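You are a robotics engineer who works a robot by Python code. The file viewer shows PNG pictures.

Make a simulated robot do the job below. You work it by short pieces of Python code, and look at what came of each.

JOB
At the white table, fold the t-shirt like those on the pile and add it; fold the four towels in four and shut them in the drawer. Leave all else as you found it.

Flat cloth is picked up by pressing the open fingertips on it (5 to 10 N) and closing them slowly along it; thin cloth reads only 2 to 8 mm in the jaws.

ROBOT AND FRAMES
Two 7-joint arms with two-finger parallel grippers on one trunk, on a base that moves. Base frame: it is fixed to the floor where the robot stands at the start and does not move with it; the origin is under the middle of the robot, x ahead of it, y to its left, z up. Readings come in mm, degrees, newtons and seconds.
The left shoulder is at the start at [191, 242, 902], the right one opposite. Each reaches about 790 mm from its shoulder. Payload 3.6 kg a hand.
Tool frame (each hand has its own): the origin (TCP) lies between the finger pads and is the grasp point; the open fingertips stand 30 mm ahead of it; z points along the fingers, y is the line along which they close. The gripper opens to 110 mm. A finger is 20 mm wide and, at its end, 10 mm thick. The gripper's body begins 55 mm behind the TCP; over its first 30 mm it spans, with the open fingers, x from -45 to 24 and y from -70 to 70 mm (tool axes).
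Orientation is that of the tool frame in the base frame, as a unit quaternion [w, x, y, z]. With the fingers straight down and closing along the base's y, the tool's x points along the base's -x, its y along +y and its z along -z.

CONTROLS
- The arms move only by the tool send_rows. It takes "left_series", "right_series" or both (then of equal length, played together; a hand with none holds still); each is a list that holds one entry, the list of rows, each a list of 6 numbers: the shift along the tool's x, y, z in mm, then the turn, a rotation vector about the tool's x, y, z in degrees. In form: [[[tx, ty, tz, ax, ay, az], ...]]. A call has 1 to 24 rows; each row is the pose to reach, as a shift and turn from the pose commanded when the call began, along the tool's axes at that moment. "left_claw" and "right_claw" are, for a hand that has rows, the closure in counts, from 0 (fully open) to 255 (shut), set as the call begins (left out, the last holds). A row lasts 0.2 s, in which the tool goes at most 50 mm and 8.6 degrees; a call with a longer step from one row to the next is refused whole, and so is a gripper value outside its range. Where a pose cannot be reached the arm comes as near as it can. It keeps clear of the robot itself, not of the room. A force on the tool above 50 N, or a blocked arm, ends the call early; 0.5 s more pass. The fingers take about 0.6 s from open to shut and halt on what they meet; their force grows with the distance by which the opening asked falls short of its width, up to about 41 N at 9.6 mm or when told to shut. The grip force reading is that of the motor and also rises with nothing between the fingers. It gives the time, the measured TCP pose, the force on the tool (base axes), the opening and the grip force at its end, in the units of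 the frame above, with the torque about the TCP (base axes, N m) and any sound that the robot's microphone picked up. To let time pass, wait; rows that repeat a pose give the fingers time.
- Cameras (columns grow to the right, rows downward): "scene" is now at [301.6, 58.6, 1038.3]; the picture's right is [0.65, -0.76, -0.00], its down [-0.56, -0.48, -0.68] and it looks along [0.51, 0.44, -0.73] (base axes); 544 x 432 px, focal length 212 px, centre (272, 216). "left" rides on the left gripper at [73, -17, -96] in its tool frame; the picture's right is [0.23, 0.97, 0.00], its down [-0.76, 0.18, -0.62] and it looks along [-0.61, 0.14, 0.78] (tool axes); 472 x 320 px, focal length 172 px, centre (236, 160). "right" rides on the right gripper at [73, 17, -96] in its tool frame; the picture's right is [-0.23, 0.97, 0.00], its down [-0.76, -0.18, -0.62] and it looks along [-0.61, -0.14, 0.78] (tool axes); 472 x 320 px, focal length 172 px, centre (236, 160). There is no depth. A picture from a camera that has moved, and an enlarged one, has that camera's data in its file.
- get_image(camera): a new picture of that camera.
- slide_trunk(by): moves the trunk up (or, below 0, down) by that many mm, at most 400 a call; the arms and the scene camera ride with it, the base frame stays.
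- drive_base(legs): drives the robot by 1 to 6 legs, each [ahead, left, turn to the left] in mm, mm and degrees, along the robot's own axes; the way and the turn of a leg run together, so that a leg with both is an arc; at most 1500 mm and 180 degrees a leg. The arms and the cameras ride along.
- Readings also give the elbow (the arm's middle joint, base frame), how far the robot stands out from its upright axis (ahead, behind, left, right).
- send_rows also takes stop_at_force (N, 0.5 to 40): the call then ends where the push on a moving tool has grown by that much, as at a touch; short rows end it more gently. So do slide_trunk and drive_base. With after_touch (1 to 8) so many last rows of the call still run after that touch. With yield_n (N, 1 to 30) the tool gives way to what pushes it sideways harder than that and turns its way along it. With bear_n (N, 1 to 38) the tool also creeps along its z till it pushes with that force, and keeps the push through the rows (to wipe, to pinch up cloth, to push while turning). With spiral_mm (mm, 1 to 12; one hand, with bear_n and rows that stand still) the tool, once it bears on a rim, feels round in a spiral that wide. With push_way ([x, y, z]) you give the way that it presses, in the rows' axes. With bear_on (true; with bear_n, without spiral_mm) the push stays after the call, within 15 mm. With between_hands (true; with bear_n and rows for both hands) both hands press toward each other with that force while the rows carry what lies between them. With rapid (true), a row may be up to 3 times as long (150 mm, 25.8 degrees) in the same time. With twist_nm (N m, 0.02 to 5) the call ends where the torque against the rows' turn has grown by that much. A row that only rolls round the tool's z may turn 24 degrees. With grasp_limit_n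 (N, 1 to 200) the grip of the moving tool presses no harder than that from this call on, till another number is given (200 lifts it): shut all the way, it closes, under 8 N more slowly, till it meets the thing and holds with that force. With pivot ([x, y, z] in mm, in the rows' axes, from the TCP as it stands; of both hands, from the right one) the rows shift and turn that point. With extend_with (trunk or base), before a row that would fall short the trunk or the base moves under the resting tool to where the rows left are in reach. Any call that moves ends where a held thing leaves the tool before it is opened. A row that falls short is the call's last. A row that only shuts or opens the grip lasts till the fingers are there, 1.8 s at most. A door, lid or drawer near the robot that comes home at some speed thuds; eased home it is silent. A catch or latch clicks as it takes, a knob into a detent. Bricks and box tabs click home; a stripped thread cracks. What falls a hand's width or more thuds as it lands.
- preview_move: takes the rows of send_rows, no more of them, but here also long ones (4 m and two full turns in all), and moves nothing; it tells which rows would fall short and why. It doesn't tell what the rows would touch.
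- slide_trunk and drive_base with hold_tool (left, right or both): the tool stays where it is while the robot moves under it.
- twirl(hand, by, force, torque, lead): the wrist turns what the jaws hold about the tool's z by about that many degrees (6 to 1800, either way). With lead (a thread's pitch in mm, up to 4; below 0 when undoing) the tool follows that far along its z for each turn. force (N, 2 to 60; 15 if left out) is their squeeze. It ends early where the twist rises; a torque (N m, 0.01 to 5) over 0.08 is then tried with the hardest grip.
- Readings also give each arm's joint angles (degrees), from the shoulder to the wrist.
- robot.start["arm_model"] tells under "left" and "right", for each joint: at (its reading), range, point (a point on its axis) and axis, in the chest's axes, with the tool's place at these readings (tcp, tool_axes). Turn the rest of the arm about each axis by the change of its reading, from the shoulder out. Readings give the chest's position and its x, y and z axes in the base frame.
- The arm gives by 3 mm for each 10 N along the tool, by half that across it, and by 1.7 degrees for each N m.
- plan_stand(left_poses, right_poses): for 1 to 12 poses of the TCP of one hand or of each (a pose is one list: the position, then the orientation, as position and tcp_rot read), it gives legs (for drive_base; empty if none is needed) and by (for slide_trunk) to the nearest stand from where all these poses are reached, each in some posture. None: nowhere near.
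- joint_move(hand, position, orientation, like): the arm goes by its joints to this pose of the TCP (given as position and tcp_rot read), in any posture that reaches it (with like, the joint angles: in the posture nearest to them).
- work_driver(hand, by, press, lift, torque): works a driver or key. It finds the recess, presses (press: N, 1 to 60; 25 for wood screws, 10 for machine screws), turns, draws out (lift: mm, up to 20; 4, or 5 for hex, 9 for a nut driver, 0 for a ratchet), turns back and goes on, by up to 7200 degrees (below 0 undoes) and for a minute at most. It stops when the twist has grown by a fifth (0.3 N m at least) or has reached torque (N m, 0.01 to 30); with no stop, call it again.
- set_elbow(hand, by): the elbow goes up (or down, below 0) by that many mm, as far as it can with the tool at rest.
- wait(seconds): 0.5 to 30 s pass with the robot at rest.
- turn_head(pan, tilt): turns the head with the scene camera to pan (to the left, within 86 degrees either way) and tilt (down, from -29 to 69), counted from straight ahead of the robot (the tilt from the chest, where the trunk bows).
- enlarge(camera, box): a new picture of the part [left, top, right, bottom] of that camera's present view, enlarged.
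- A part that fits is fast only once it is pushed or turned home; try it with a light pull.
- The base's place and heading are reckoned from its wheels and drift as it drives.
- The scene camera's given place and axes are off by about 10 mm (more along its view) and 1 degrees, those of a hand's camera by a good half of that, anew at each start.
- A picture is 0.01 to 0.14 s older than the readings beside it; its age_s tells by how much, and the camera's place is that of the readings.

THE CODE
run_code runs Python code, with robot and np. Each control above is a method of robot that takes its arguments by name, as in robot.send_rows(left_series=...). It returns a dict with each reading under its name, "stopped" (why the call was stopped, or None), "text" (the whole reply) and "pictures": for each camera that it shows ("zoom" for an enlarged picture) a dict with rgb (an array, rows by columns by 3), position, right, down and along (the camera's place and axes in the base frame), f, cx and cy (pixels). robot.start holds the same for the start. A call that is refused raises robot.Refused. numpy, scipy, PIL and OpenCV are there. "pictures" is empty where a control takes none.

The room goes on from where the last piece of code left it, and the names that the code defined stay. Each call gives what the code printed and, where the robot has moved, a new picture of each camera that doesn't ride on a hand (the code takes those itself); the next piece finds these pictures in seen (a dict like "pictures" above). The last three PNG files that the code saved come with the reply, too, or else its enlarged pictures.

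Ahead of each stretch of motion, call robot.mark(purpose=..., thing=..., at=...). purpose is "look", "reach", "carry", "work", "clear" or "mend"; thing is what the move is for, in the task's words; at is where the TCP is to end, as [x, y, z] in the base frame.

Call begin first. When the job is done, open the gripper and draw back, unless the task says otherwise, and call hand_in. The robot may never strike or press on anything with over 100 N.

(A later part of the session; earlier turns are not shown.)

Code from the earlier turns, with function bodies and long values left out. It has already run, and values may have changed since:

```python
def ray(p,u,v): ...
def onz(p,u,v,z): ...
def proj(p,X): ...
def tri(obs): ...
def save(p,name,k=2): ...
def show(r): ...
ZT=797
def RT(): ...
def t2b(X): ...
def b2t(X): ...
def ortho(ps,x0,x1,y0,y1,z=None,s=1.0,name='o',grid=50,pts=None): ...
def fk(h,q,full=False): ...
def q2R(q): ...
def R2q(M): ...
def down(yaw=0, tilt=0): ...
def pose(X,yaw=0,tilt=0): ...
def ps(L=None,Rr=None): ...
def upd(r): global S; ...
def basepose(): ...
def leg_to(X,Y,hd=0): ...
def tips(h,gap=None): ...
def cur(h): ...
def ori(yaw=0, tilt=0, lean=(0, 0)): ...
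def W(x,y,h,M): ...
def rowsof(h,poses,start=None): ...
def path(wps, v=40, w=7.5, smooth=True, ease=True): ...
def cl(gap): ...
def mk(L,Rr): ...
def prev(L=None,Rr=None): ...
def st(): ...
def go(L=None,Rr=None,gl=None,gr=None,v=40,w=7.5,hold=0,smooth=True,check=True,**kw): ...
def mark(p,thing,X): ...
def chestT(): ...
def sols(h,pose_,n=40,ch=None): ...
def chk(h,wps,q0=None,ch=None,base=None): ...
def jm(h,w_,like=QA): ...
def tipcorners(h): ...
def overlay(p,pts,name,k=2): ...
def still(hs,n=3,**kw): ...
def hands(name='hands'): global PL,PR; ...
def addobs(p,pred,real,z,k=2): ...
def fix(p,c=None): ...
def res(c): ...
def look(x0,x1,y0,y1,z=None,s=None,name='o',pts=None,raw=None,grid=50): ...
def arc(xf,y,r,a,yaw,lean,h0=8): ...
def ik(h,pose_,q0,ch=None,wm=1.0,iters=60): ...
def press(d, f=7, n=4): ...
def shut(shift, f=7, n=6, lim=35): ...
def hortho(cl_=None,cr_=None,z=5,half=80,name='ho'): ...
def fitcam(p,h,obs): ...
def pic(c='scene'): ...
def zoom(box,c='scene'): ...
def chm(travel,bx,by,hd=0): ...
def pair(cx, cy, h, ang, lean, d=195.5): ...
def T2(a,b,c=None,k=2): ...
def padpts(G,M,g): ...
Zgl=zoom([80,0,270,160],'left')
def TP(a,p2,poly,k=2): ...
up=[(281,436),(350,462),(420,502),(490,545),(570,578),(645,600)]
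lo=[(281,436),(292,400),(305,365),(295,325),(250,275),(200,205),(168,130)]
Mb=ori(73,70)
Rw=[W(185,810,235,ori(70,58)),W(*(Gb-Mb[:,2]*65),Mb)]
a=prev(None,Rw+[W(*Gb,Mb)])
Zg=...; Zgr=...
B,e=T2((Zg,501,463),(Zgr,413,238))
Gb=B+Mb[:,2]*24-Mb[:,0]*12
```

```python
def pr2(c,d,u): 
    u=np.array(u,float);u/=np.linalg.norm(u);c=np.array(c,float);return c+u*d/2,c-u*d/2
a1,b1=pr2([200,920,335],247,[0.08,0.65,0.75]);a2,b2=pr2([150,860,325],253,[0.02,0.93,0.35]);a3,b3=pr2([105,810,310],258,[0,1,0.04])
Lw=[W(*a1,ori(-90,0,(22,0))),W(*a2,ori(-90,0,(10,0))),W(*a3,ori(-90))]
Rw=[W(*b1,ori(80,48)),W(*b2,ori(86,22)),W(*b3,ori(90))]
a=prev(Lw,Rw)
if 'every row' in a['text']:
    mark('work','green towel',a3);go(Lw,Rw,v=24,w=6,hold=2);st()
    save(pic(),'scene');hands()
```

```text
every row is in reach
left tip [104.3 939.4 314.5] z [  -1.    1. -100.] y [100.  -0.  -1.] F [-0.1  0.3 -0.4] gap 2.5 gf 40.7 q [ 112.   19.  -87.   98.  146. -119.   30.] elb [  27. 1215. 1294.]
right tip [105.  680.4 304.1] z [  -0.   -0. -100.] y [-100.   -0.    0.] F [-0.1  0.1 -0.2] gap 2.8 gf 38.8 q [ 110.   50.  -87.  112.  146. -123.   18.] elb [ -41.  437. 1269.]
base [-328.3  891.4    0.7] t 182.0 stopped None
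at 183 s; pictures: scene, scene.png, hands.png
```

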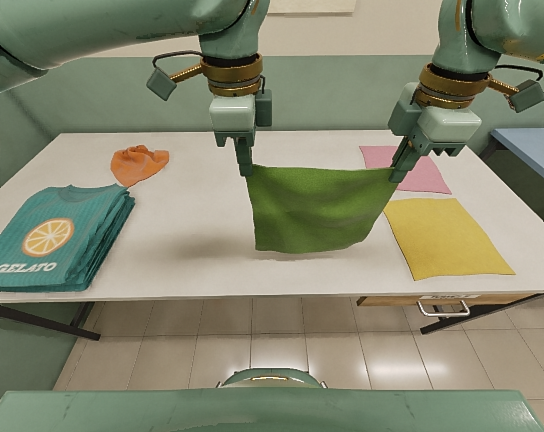

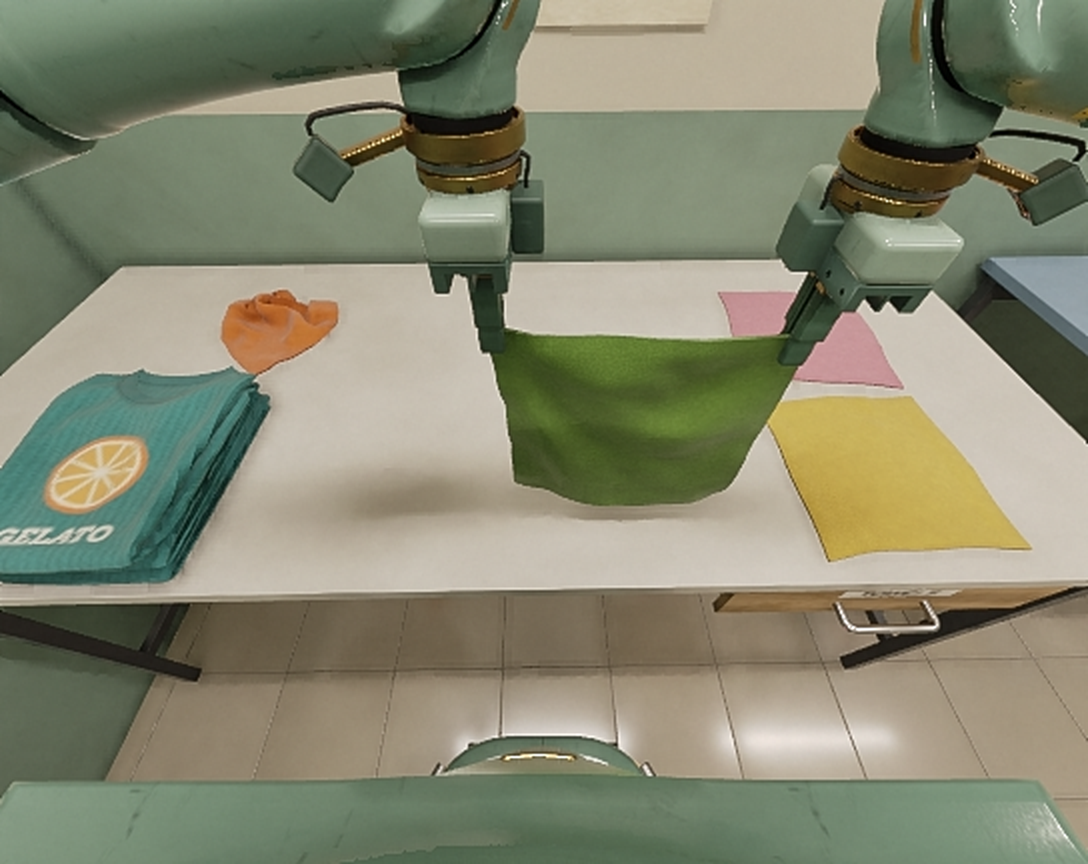

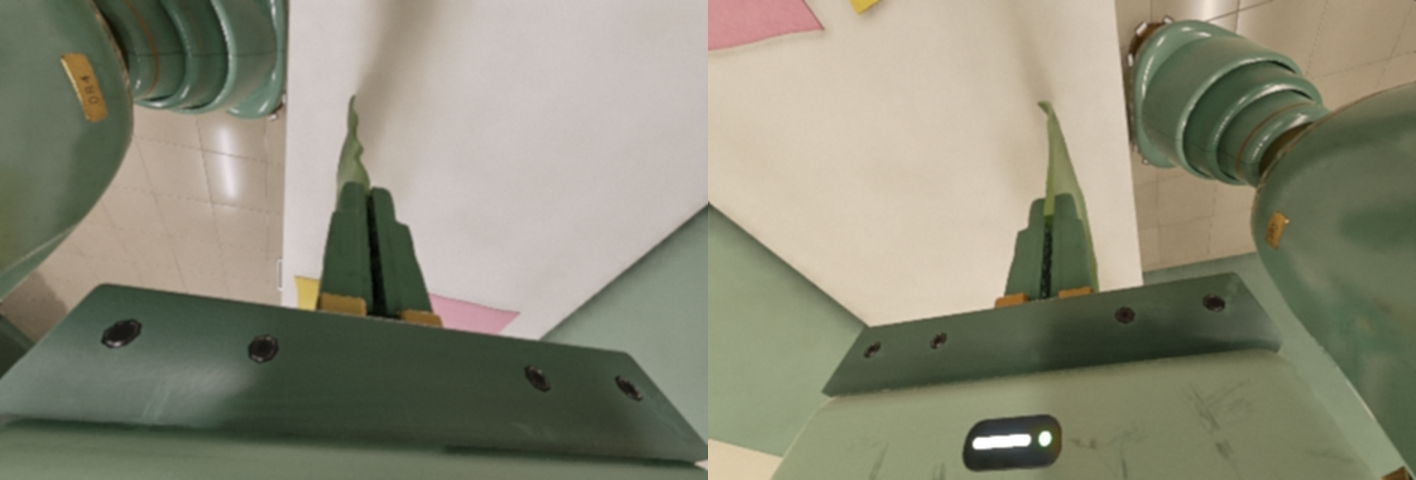

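```python
def two(x,h,lean,yc=810,d=259,dh=10,dx=0): return W(x+dx/2,yc+d/2,h+dh/2,ori(-90,0,(lean,0))),W(x-dx/2,yc-d/2,h-dh/2,ori(90,0,(lean,0)))
ws=[two(122,270,2),two(165,250,5),two(225,205,9),two(290,140,14)]
Lw=[w_[0] for w_ in ws];Rw=[w_[1] for w_ in ws]
a=prev(Lw,Rw)
if 'every row' in a['text']:
    mark('work','green towel',[290,940,145]);go(Lw,Rw,v=22,w=6);st()
    Z=look(0,400,550,1100,z=ZT+5,raw='raw');hands()
```

```text
every row is in reach
left tip [289.9 939.9 145.9] z [ 24.  -0. -97.] y [97. -0. 24.] F [-0.2  0.3 -0.5] gap 2.5 gf 41.0 q [  86.    8.  -81.   62.   96. -100.   -6.] elb [  42. 1153. 1158.]
right tip [290.9 681.3 136.1] z [ 24.   0. -97.] y [-97.  -1. -24.] F [-0.1  0.   0.4] gap 2.8 gf 39.0 q [ 82.  34. -78.  78.  97. -97. -17.] elb [   7.  505. 1149.]
base [-328.4  891.5    0.7] t 186.9 stopped None
at 188 s; pictures: scene, o.png, raw.png, hands.png
```

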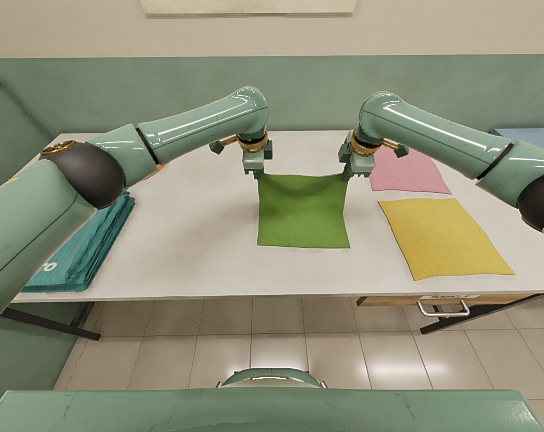

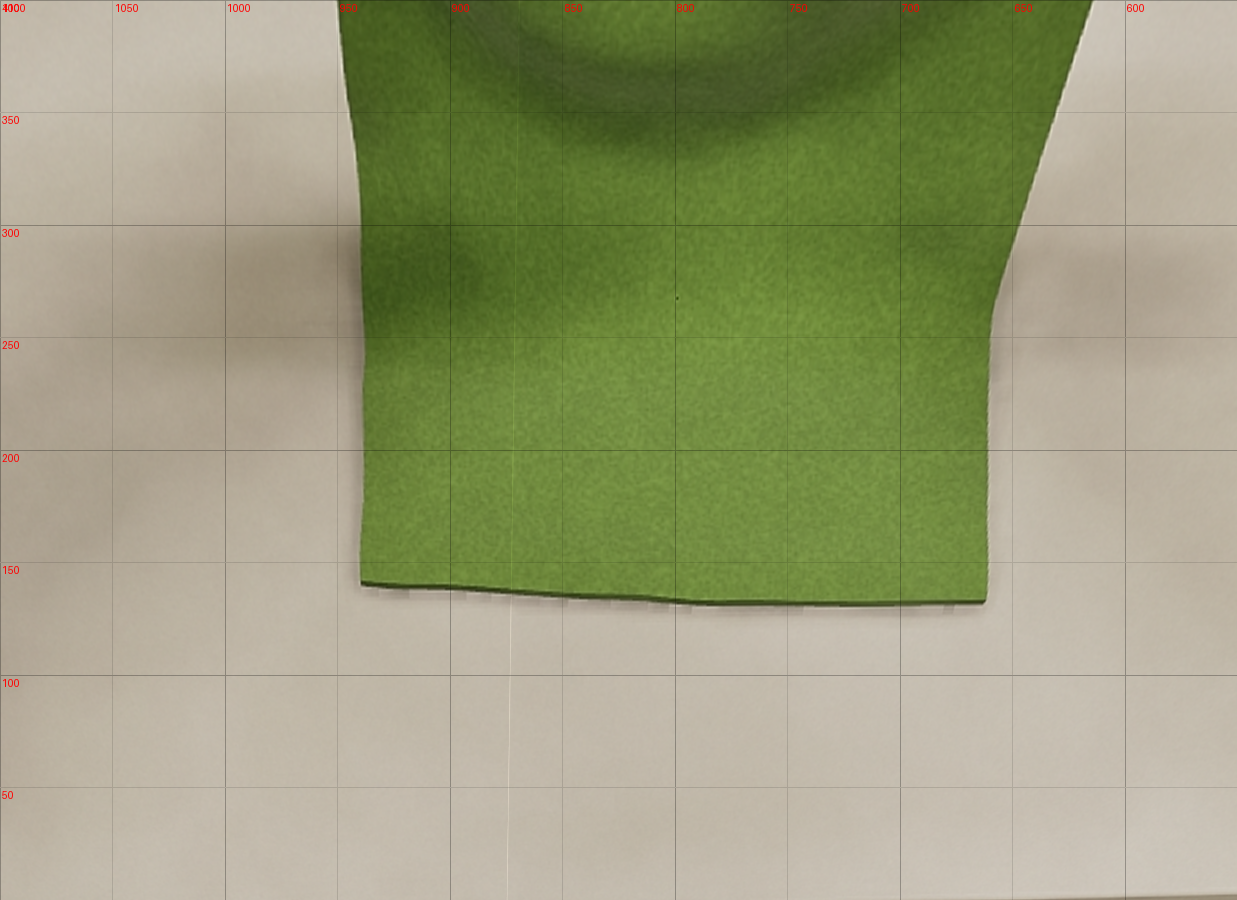

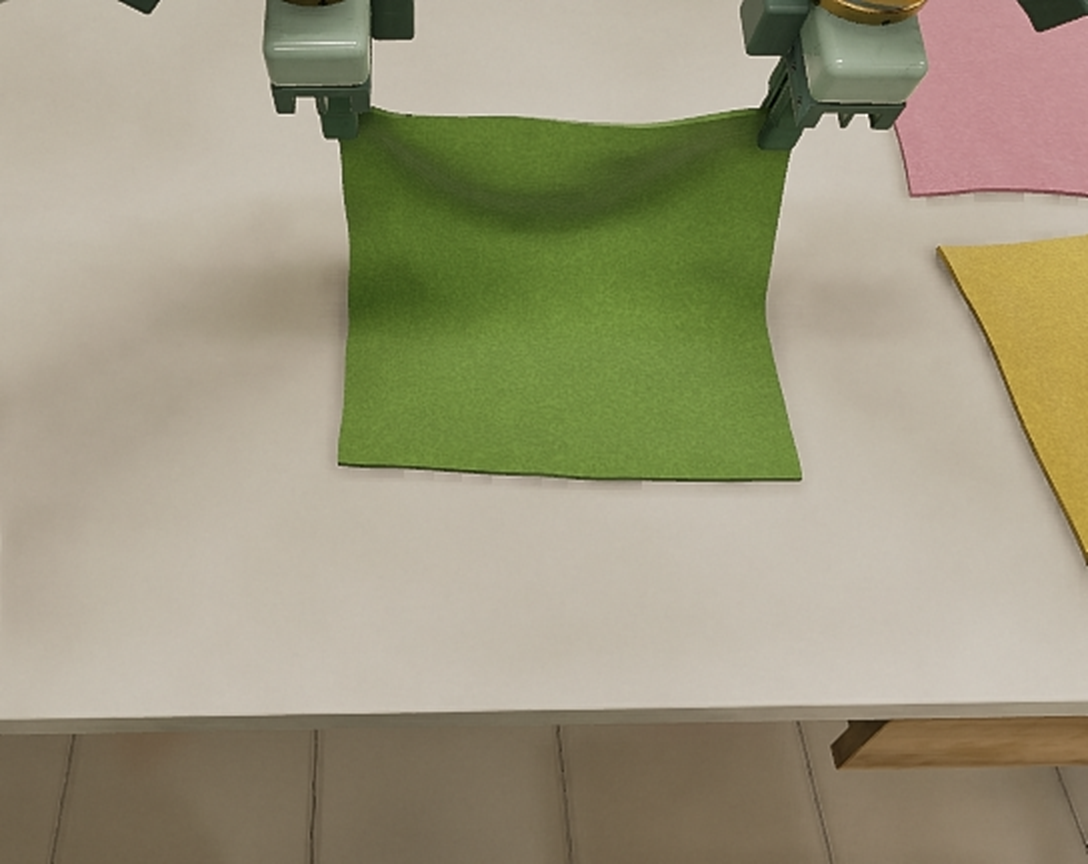

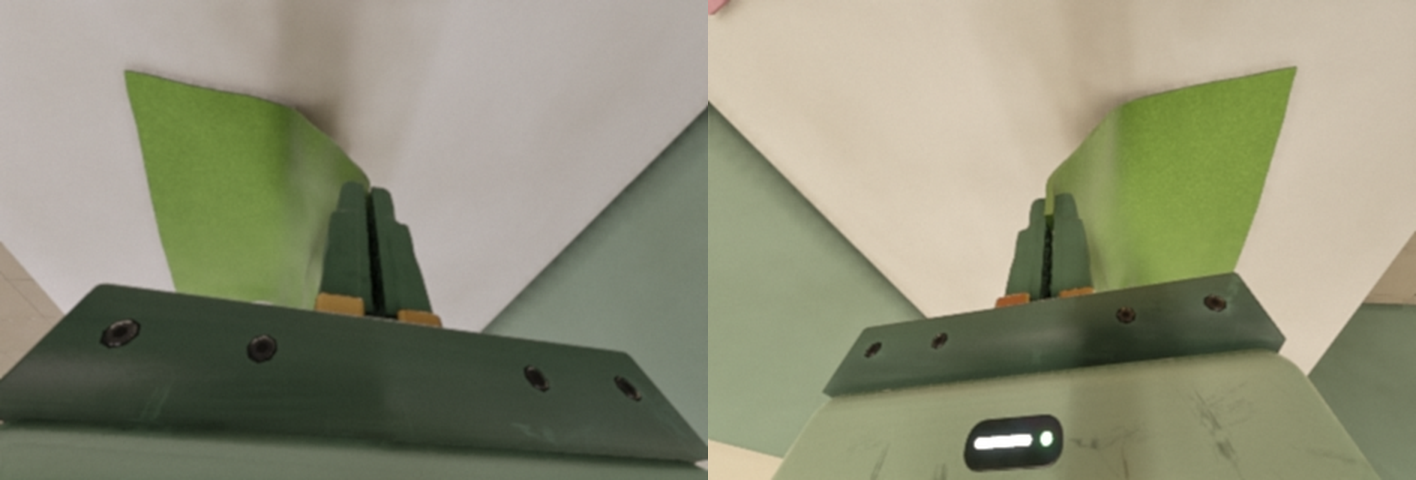

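```python
ws=[two(245,120,26,808,260,8,-1),two(200,82,38,807,261,5,-2),two(172,45,48,806,262,2,-3),two(161,25,54,806,262,0,-4)]
Lw=[w_[0] for w_ in ws];Rw=[w_[1] for w_ in ws]
a=prev(Lw,Rw)
if 'every row' in a['text']:
    mark('work','green towel',[159,937,25]);go(Lw,Rw,v=22,w=6);st()
    Z=look(0,400,550,1100,z=ZT+8,raw='raw');hands()
```

```text
every row is in reach
left tip [160.1 934.7  24.8] z [ 81.  -0. -59.] y [59.  0. 81.] F [-0.2 -0.   0.1] gap 2.5 gf 40.9 q [  63.   18. -105.  104.   29. -103.   46.] elb [ -19. 1212. 1038.]
right tip [163.2 675.5  24.7] z [ 81.  -0. -58.] y [-58.   0. -81.] F [0. 0. 0.] gap 2.8 gf 38.9 q [ 47.  52. -87. 118.  10. -78.  26.] elb [-119.  426. 1053.]
base [-328.3  891.4    0.7] t 190.2 stopped None
at 190 s; pictures: scene, o.png, raw.png, hands.png
```

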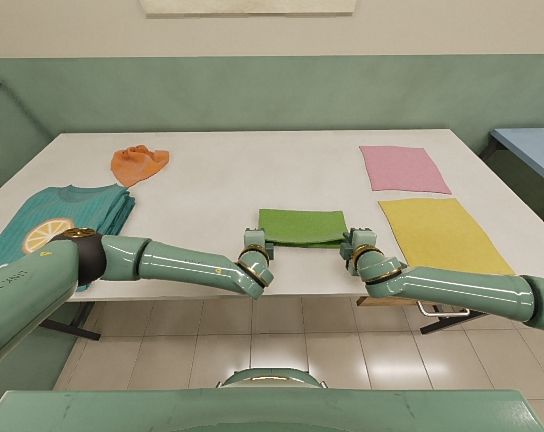

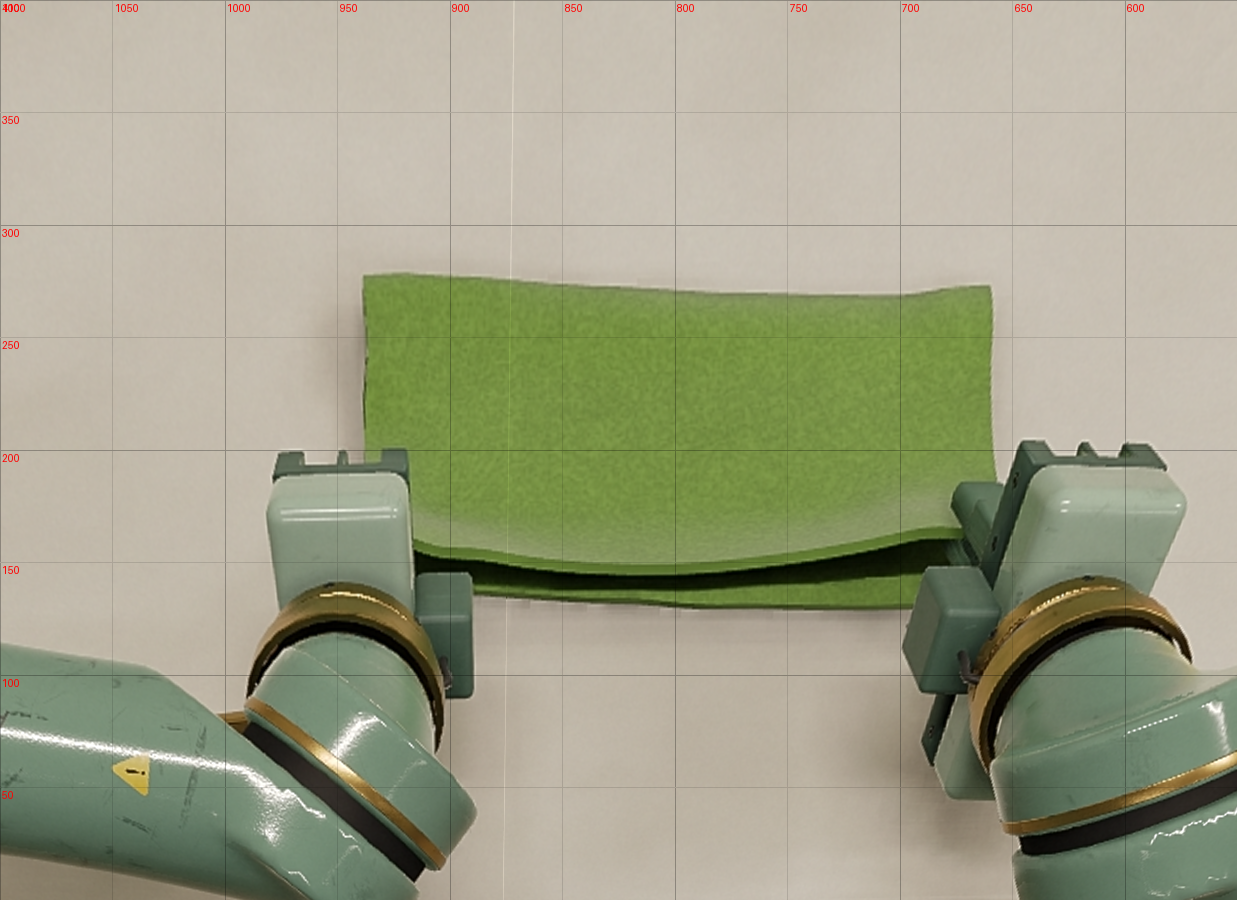

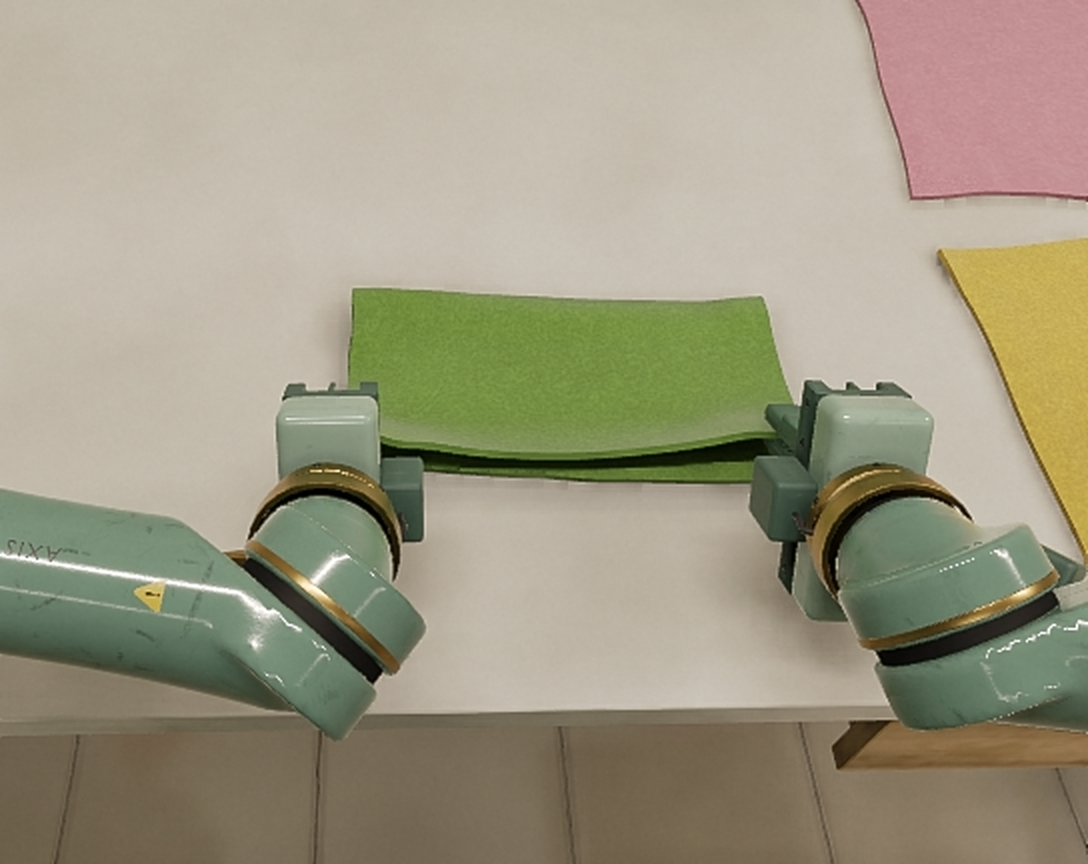

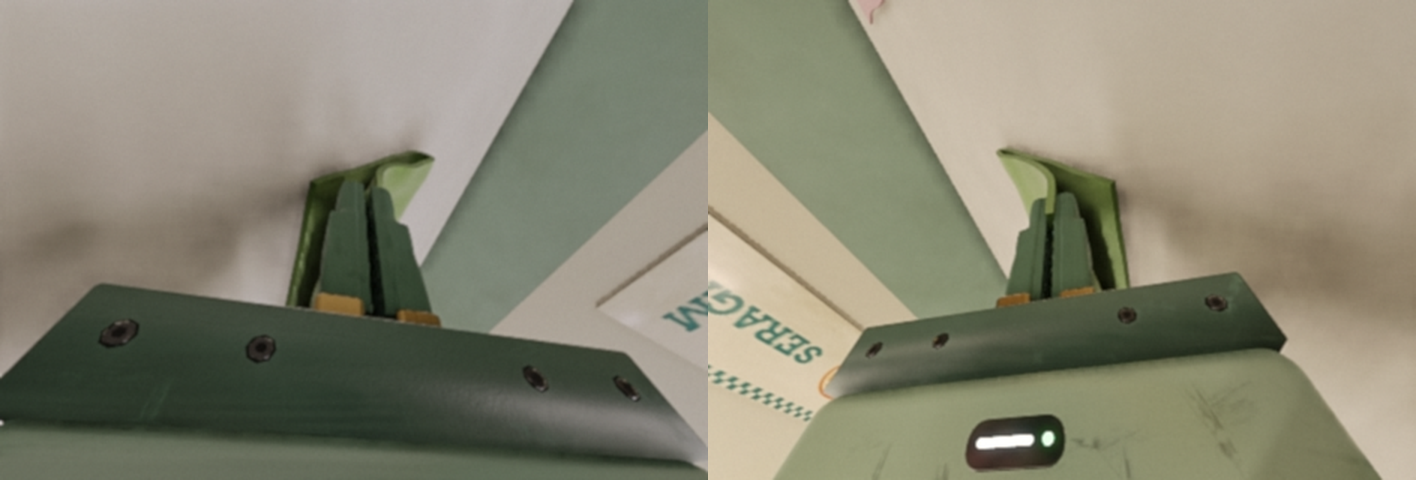

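```python
l1,r1=two(160,26,54,806,262,0,-4);l2,r2=two(126,50,48,806,266,0,-4)
Lw=[l1,l2,W(125,990,110,ori(-85,0,(28,0))),W(150,1130,150,ori(-60,0,(10,0))),W(170,1200,160,ori(-40,10))]
Rw=[r1,r2,W(135,700,105,ori(72,0,(28,0))),W(180,830,95,ori(30,0,(8,-2))),W(207,922,55,ori(-1,0,(0,-5)))]
a=prev(Lw,Rw)
if 'every row' in a['text']:
    mark('clear','green towel',[126,675,50]);go(Lw[:2],Rw[:2],v=12,gl=18,gr=18)
    mark('reach','green towel',[207,922,5]);go(Lw[2:],Rw[2:],gr=38);st()
    Z=look(0,400,550,1100,z=ZT+8);hortho(None,(207,930),z=7,half=90)
```

```text
every row is in reach
left tip [ 171.6 1200.1  161.2] z [ 13. -10. -99.] y [64. 77.  0.] F [-0.4 -0.2 -0.2] gap 18.4 gf 0.0 q [  77.   59.  -71.  103.  112. -102.   33.] elb [ -93. 1391. 1161.]
right tip [206.3 923.1  53.9] z [   0.   -9. -100.] y [  2. 100.  -9.] F [-0.3 -0.   0. ] gap 37.7 gf 0.2 q [  74.   -7.  -78.   50.   96. -110.   93.] elb [  23.  721. 1102.]
base [-328.3  891.4    0.7] t 195.1 stopped None
at 195 s; pictures: scene, o.png, ho.png
```

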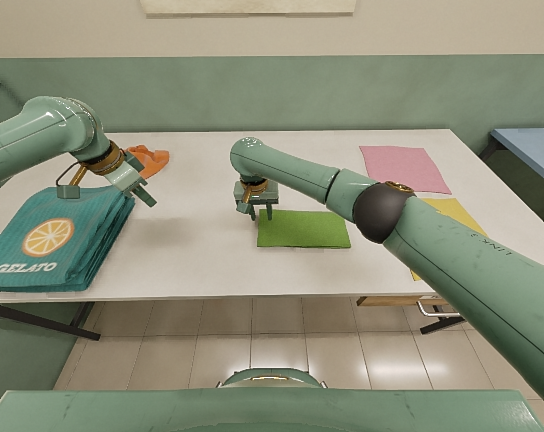

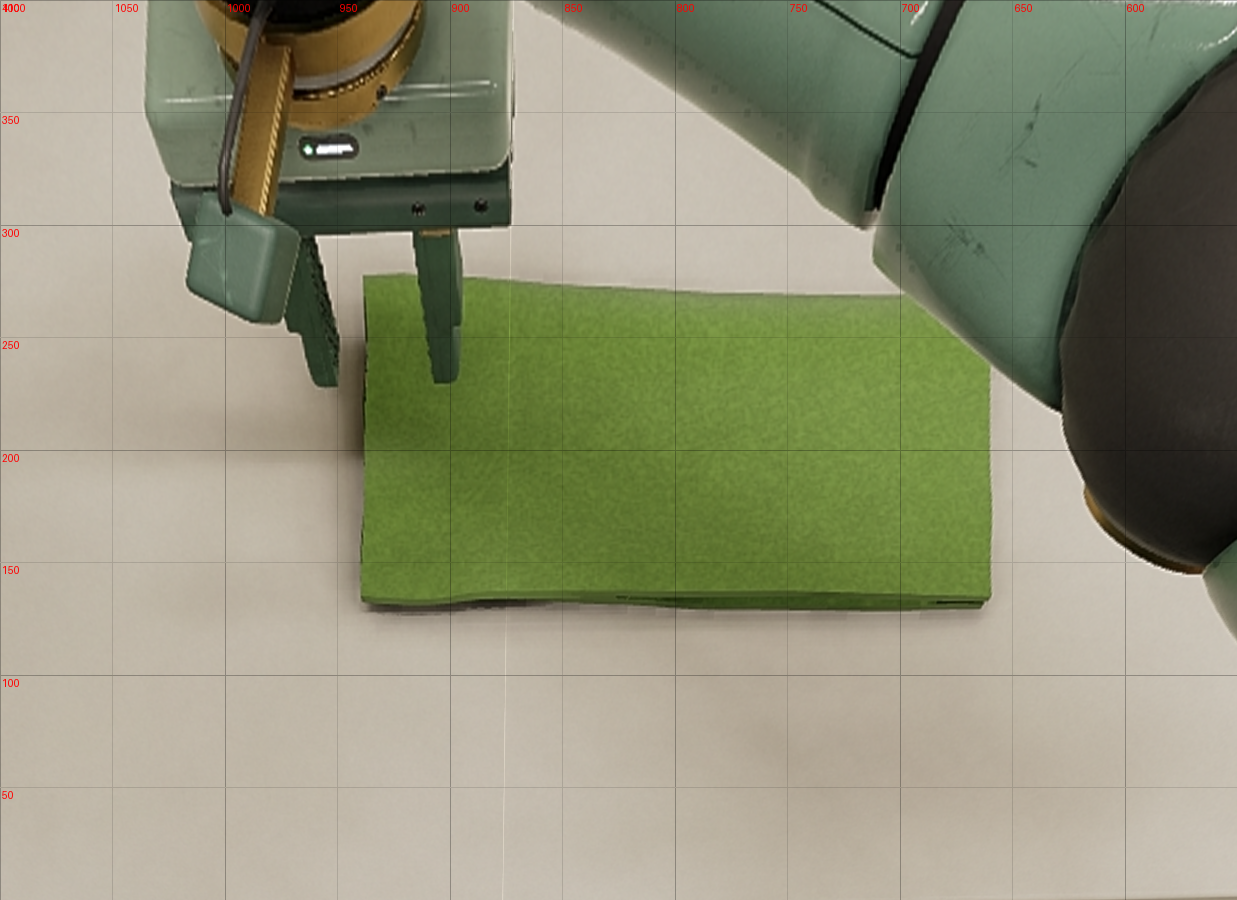

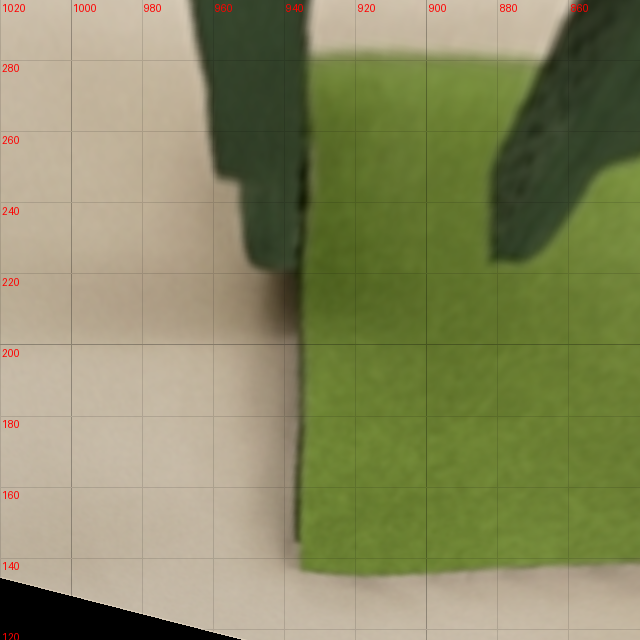

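```python
Mq=ori(-1,0,(0,-6))
mark('work','green towel',[207,922,4])
go(None,W(207,922,18,Mq),v=25)
press({'right':W(207,922,9,Mq)},f=7,n=4);st();save(zoom([140,60,340,196],'right'),'z0')
shut({'right':(0,-16)},f=7);st();save(zoom([140,60,340,196],'right'),'z1')
```

```text
left tip [ 171.3 1200.   161.3] z [ 13. -10. -99.] y [64. 76.  1.] F [-0.3 -0.2 -0.4] gap 18.4 gf 0.1 q [  77.   59.  -71.  103.  111. -102.   33.] elb [ -93. 1391. 1161.]
right tip [207.1 921.6   4.6] z [  0. -10. -99.] y [  2.  99. -10.] F [1.1 0.3 6. ] gap 37.7 gf 0.3 q [  70.  -11.  -79.   40.   89. -102.   84.] elb [  10.  742. 1085.]
base [-328.3  891.4    0.7] t 197.1 stopped None
left tip [ 171.  1199.7  161.5] z [ 13. -10. -99.] y [65. 76.  1.] F [-0.   0.2 -0.3] gap 18.4 gf 0.0 q [  77.   59.  -71.  103.  111. -102.   33.] elb [ -93. 1391. 1161.]
right tip [207.2 906.6   5.8] z [   0.  -10. -100.] y [  1. 100. -10.] F [ 0.8 -0.1  8.3] gap 5.3 gf 38.4 q [  70.   -6.  -79.   46.   89. -103.   86.] elb [  14.  720. 1081.]
base [-328.4  891.5    0.7] t 198.6 stopped None
at 199 s; pictures: scene, z0.png, z1.png
```

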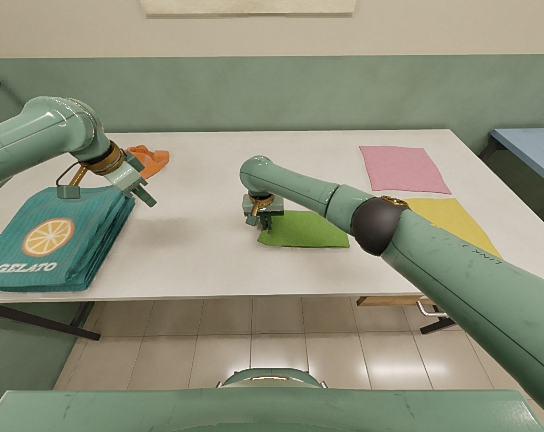

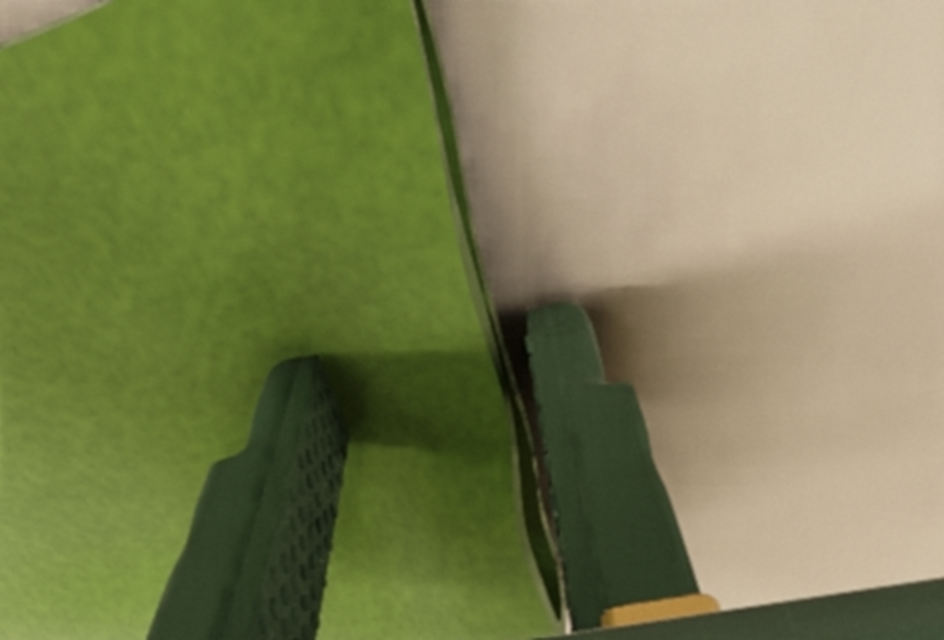

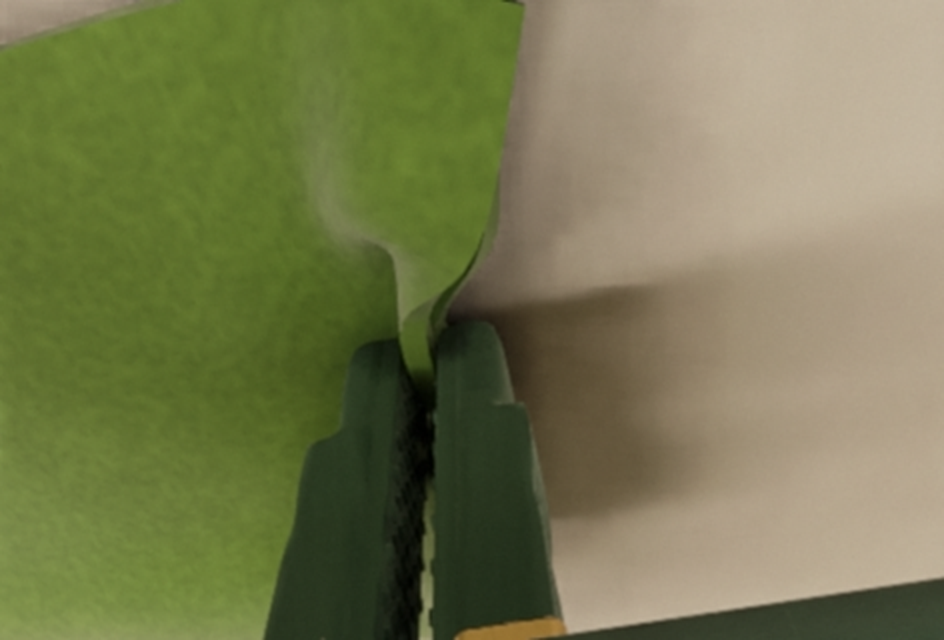

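```python
Rw=[W(207,888,36,ori(-1,0,(0,0))),W(206,848,78,ori(-1,0,(0,10))),W(205,795,98,ori(-1,0,(0,22)))]
mark('work','green towel',[203,700,30]);go(None,Rw,v=24,w=6);st()
Z=look(50,350,600,1000,z=ZT+8,raw='raw');save(pic('right'),'zr')
```

```text
left tip [ 171.4 1199.8  161.3] z [ 13. -10. -99.] y [65. 76.  0.] F [-0.2  0.1 -0.2] gap 18.4 gf 0.1 q [  77.   59.  -71.  103.  112. -102.   33.] elb [ -93. 1391. 1161.]
right tip [204.7 794.   96. ] z [  0.  37. -93.] y [ 2. 93. 37.] F [-0.1  0.1 -0.3] gap 4.8 gf 36.2 q [ 64.  30. -61.  85. 106. -98.  78.] elb [ -14.  523. 1074.]
base [-328.4  891.6    0.7] t 200.7 stopped None
at 201 s; pictures: scene, o.png, raw.png, zr.png
```

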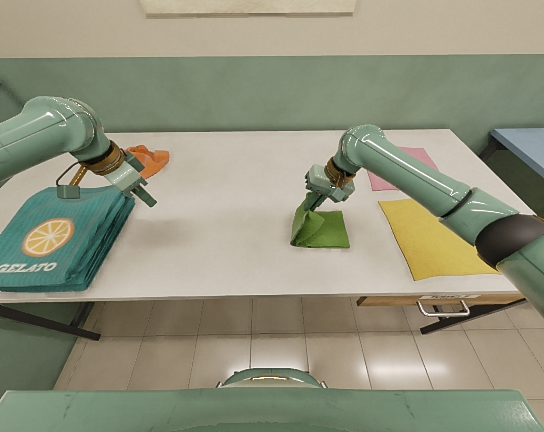

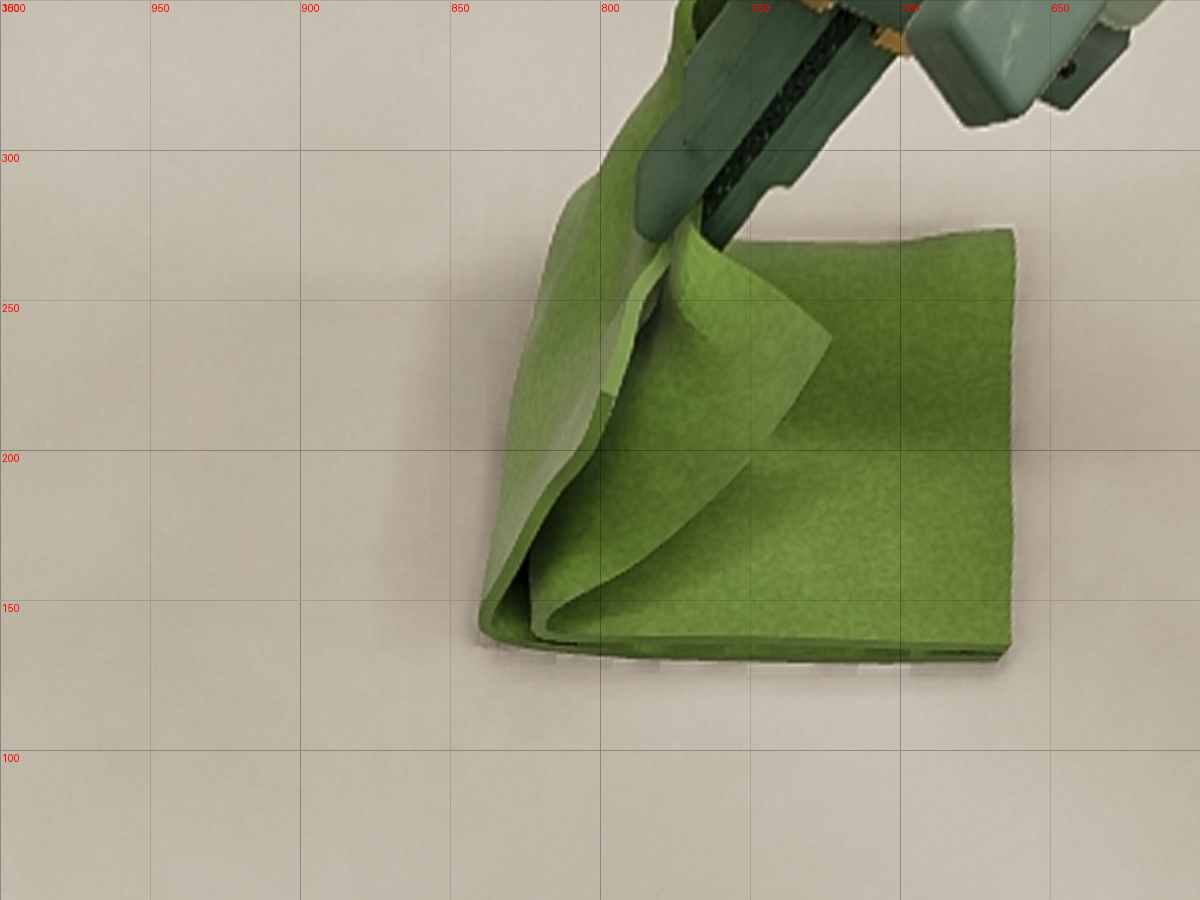

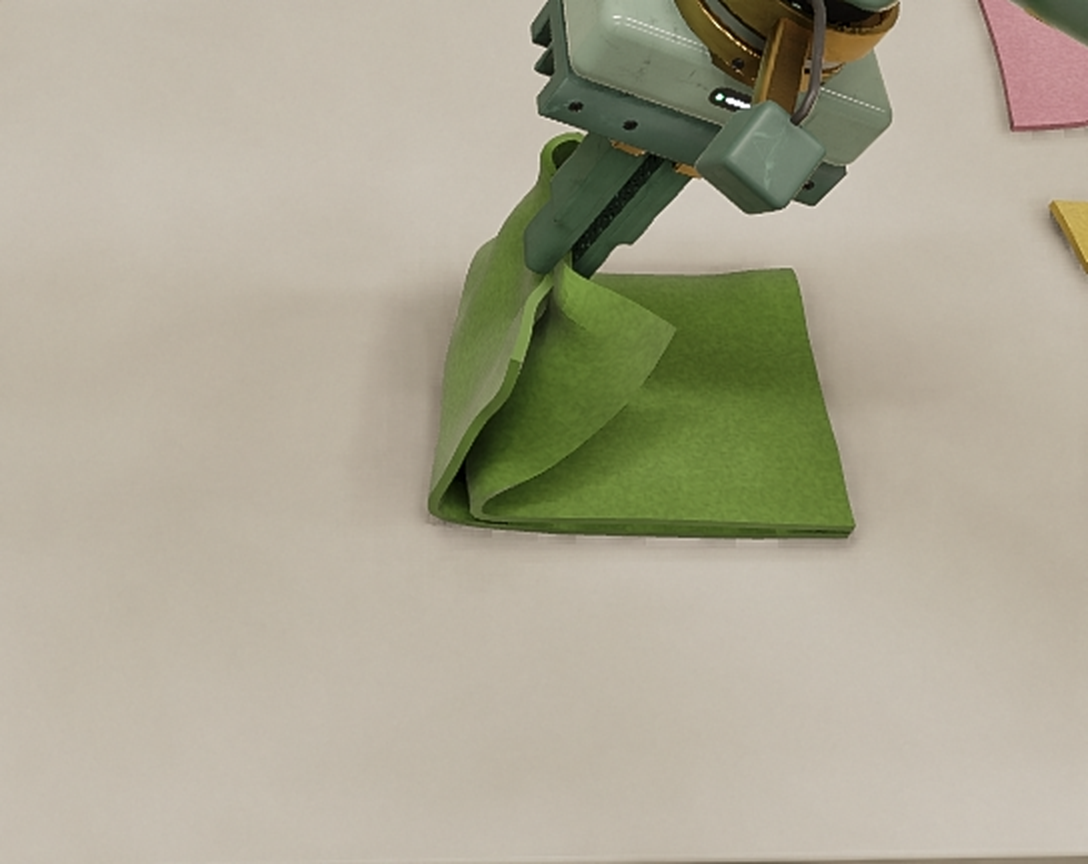

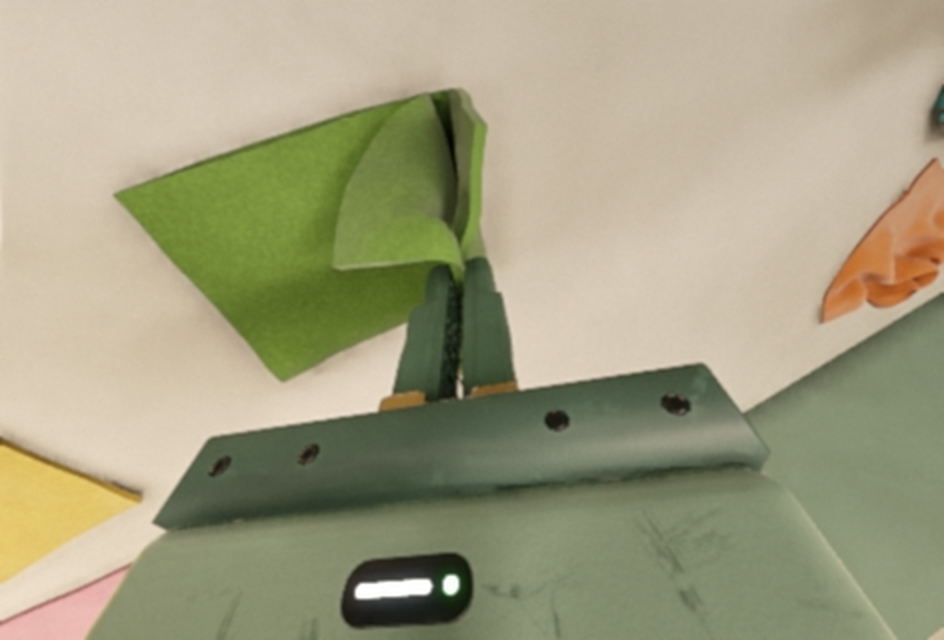

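```python
Rw=[W(204,745,88,ori(-1,0,(0,38))),W(203,708,56,ori(-1,0,(0,48))),W(203,692,31,ori(-1,0,(0,52)))]
a=prev(None,Rw)
go(None,Rw,v=20,w=6);st()
Z=look(50,350,600,1000,z=ZT+12,raw='raw');save(pic('right'),'zr')
```

```text
every row is in reach
left tip [ 171.4 1199.7  161.4] z [ 13. -10. -99.] y [65. 76.  1.] F [-0.3  0.1  0. ] gap 18.4 gf 0.0 q [  77.   59.  -71.  103.  111. -102.   33.] elb [ -93. 1391. 1161.]
right tip [202.2 692.7  30.5] z [ -0.  79. -61.] y [ 2. 61. 79.] F [-0.3 -0.  -0.3] gap 4.6 gf 35.3 q [ 45.  36. -40.  62. 129. -91.  28.] elb [ -79.  486. 1023.]
base [-328.4  891.5    0.7] t 203.5 stopped None
at 203 s; pictures: scene, o.png, raw.png, zr.png
```

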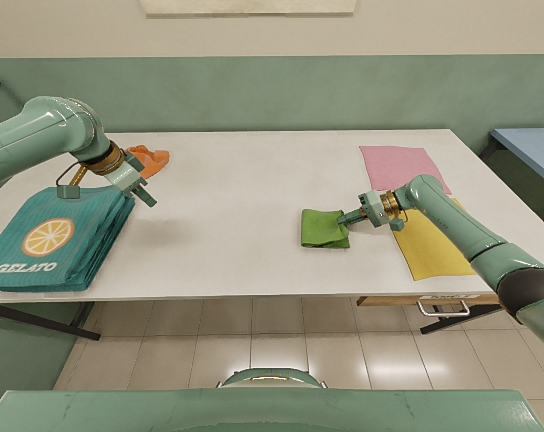

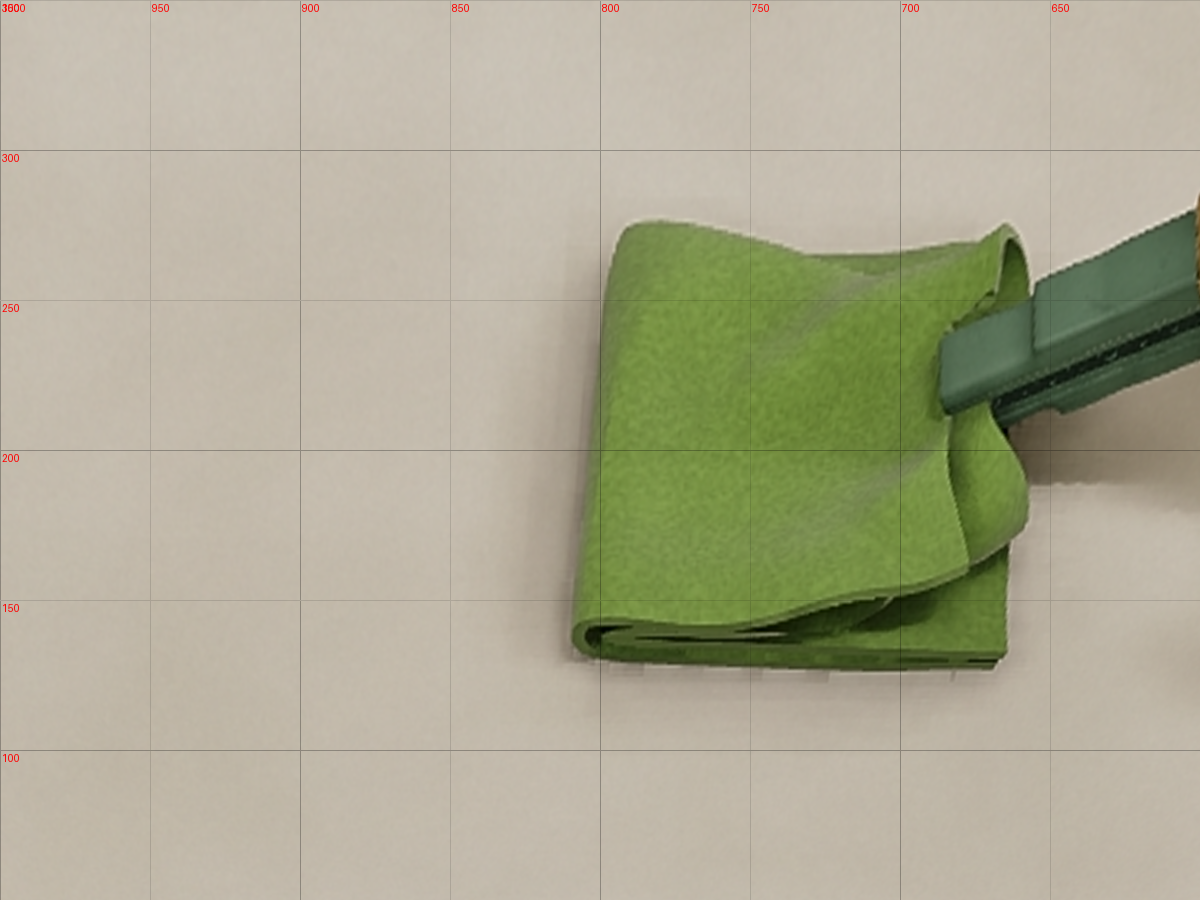

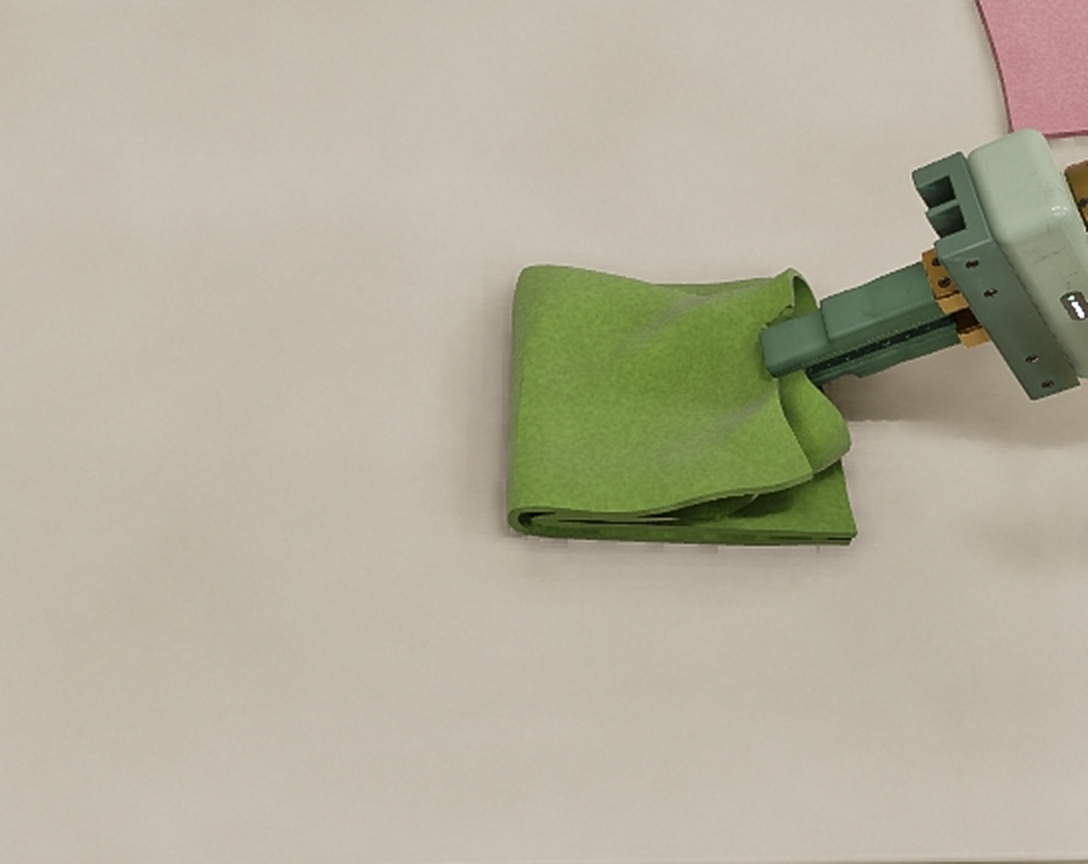

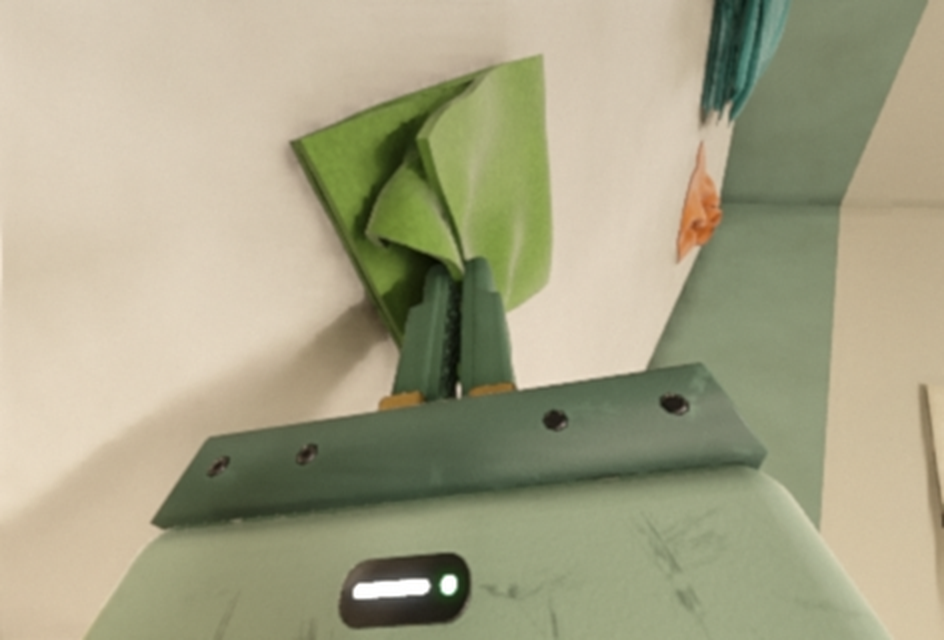

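```python
save(zoom([150,45,270,150],'right'),'zr');save(zoom([295,195,375,259]),'zs')
```

```text
at 203 s; pictures: zr.png, zs.png
```

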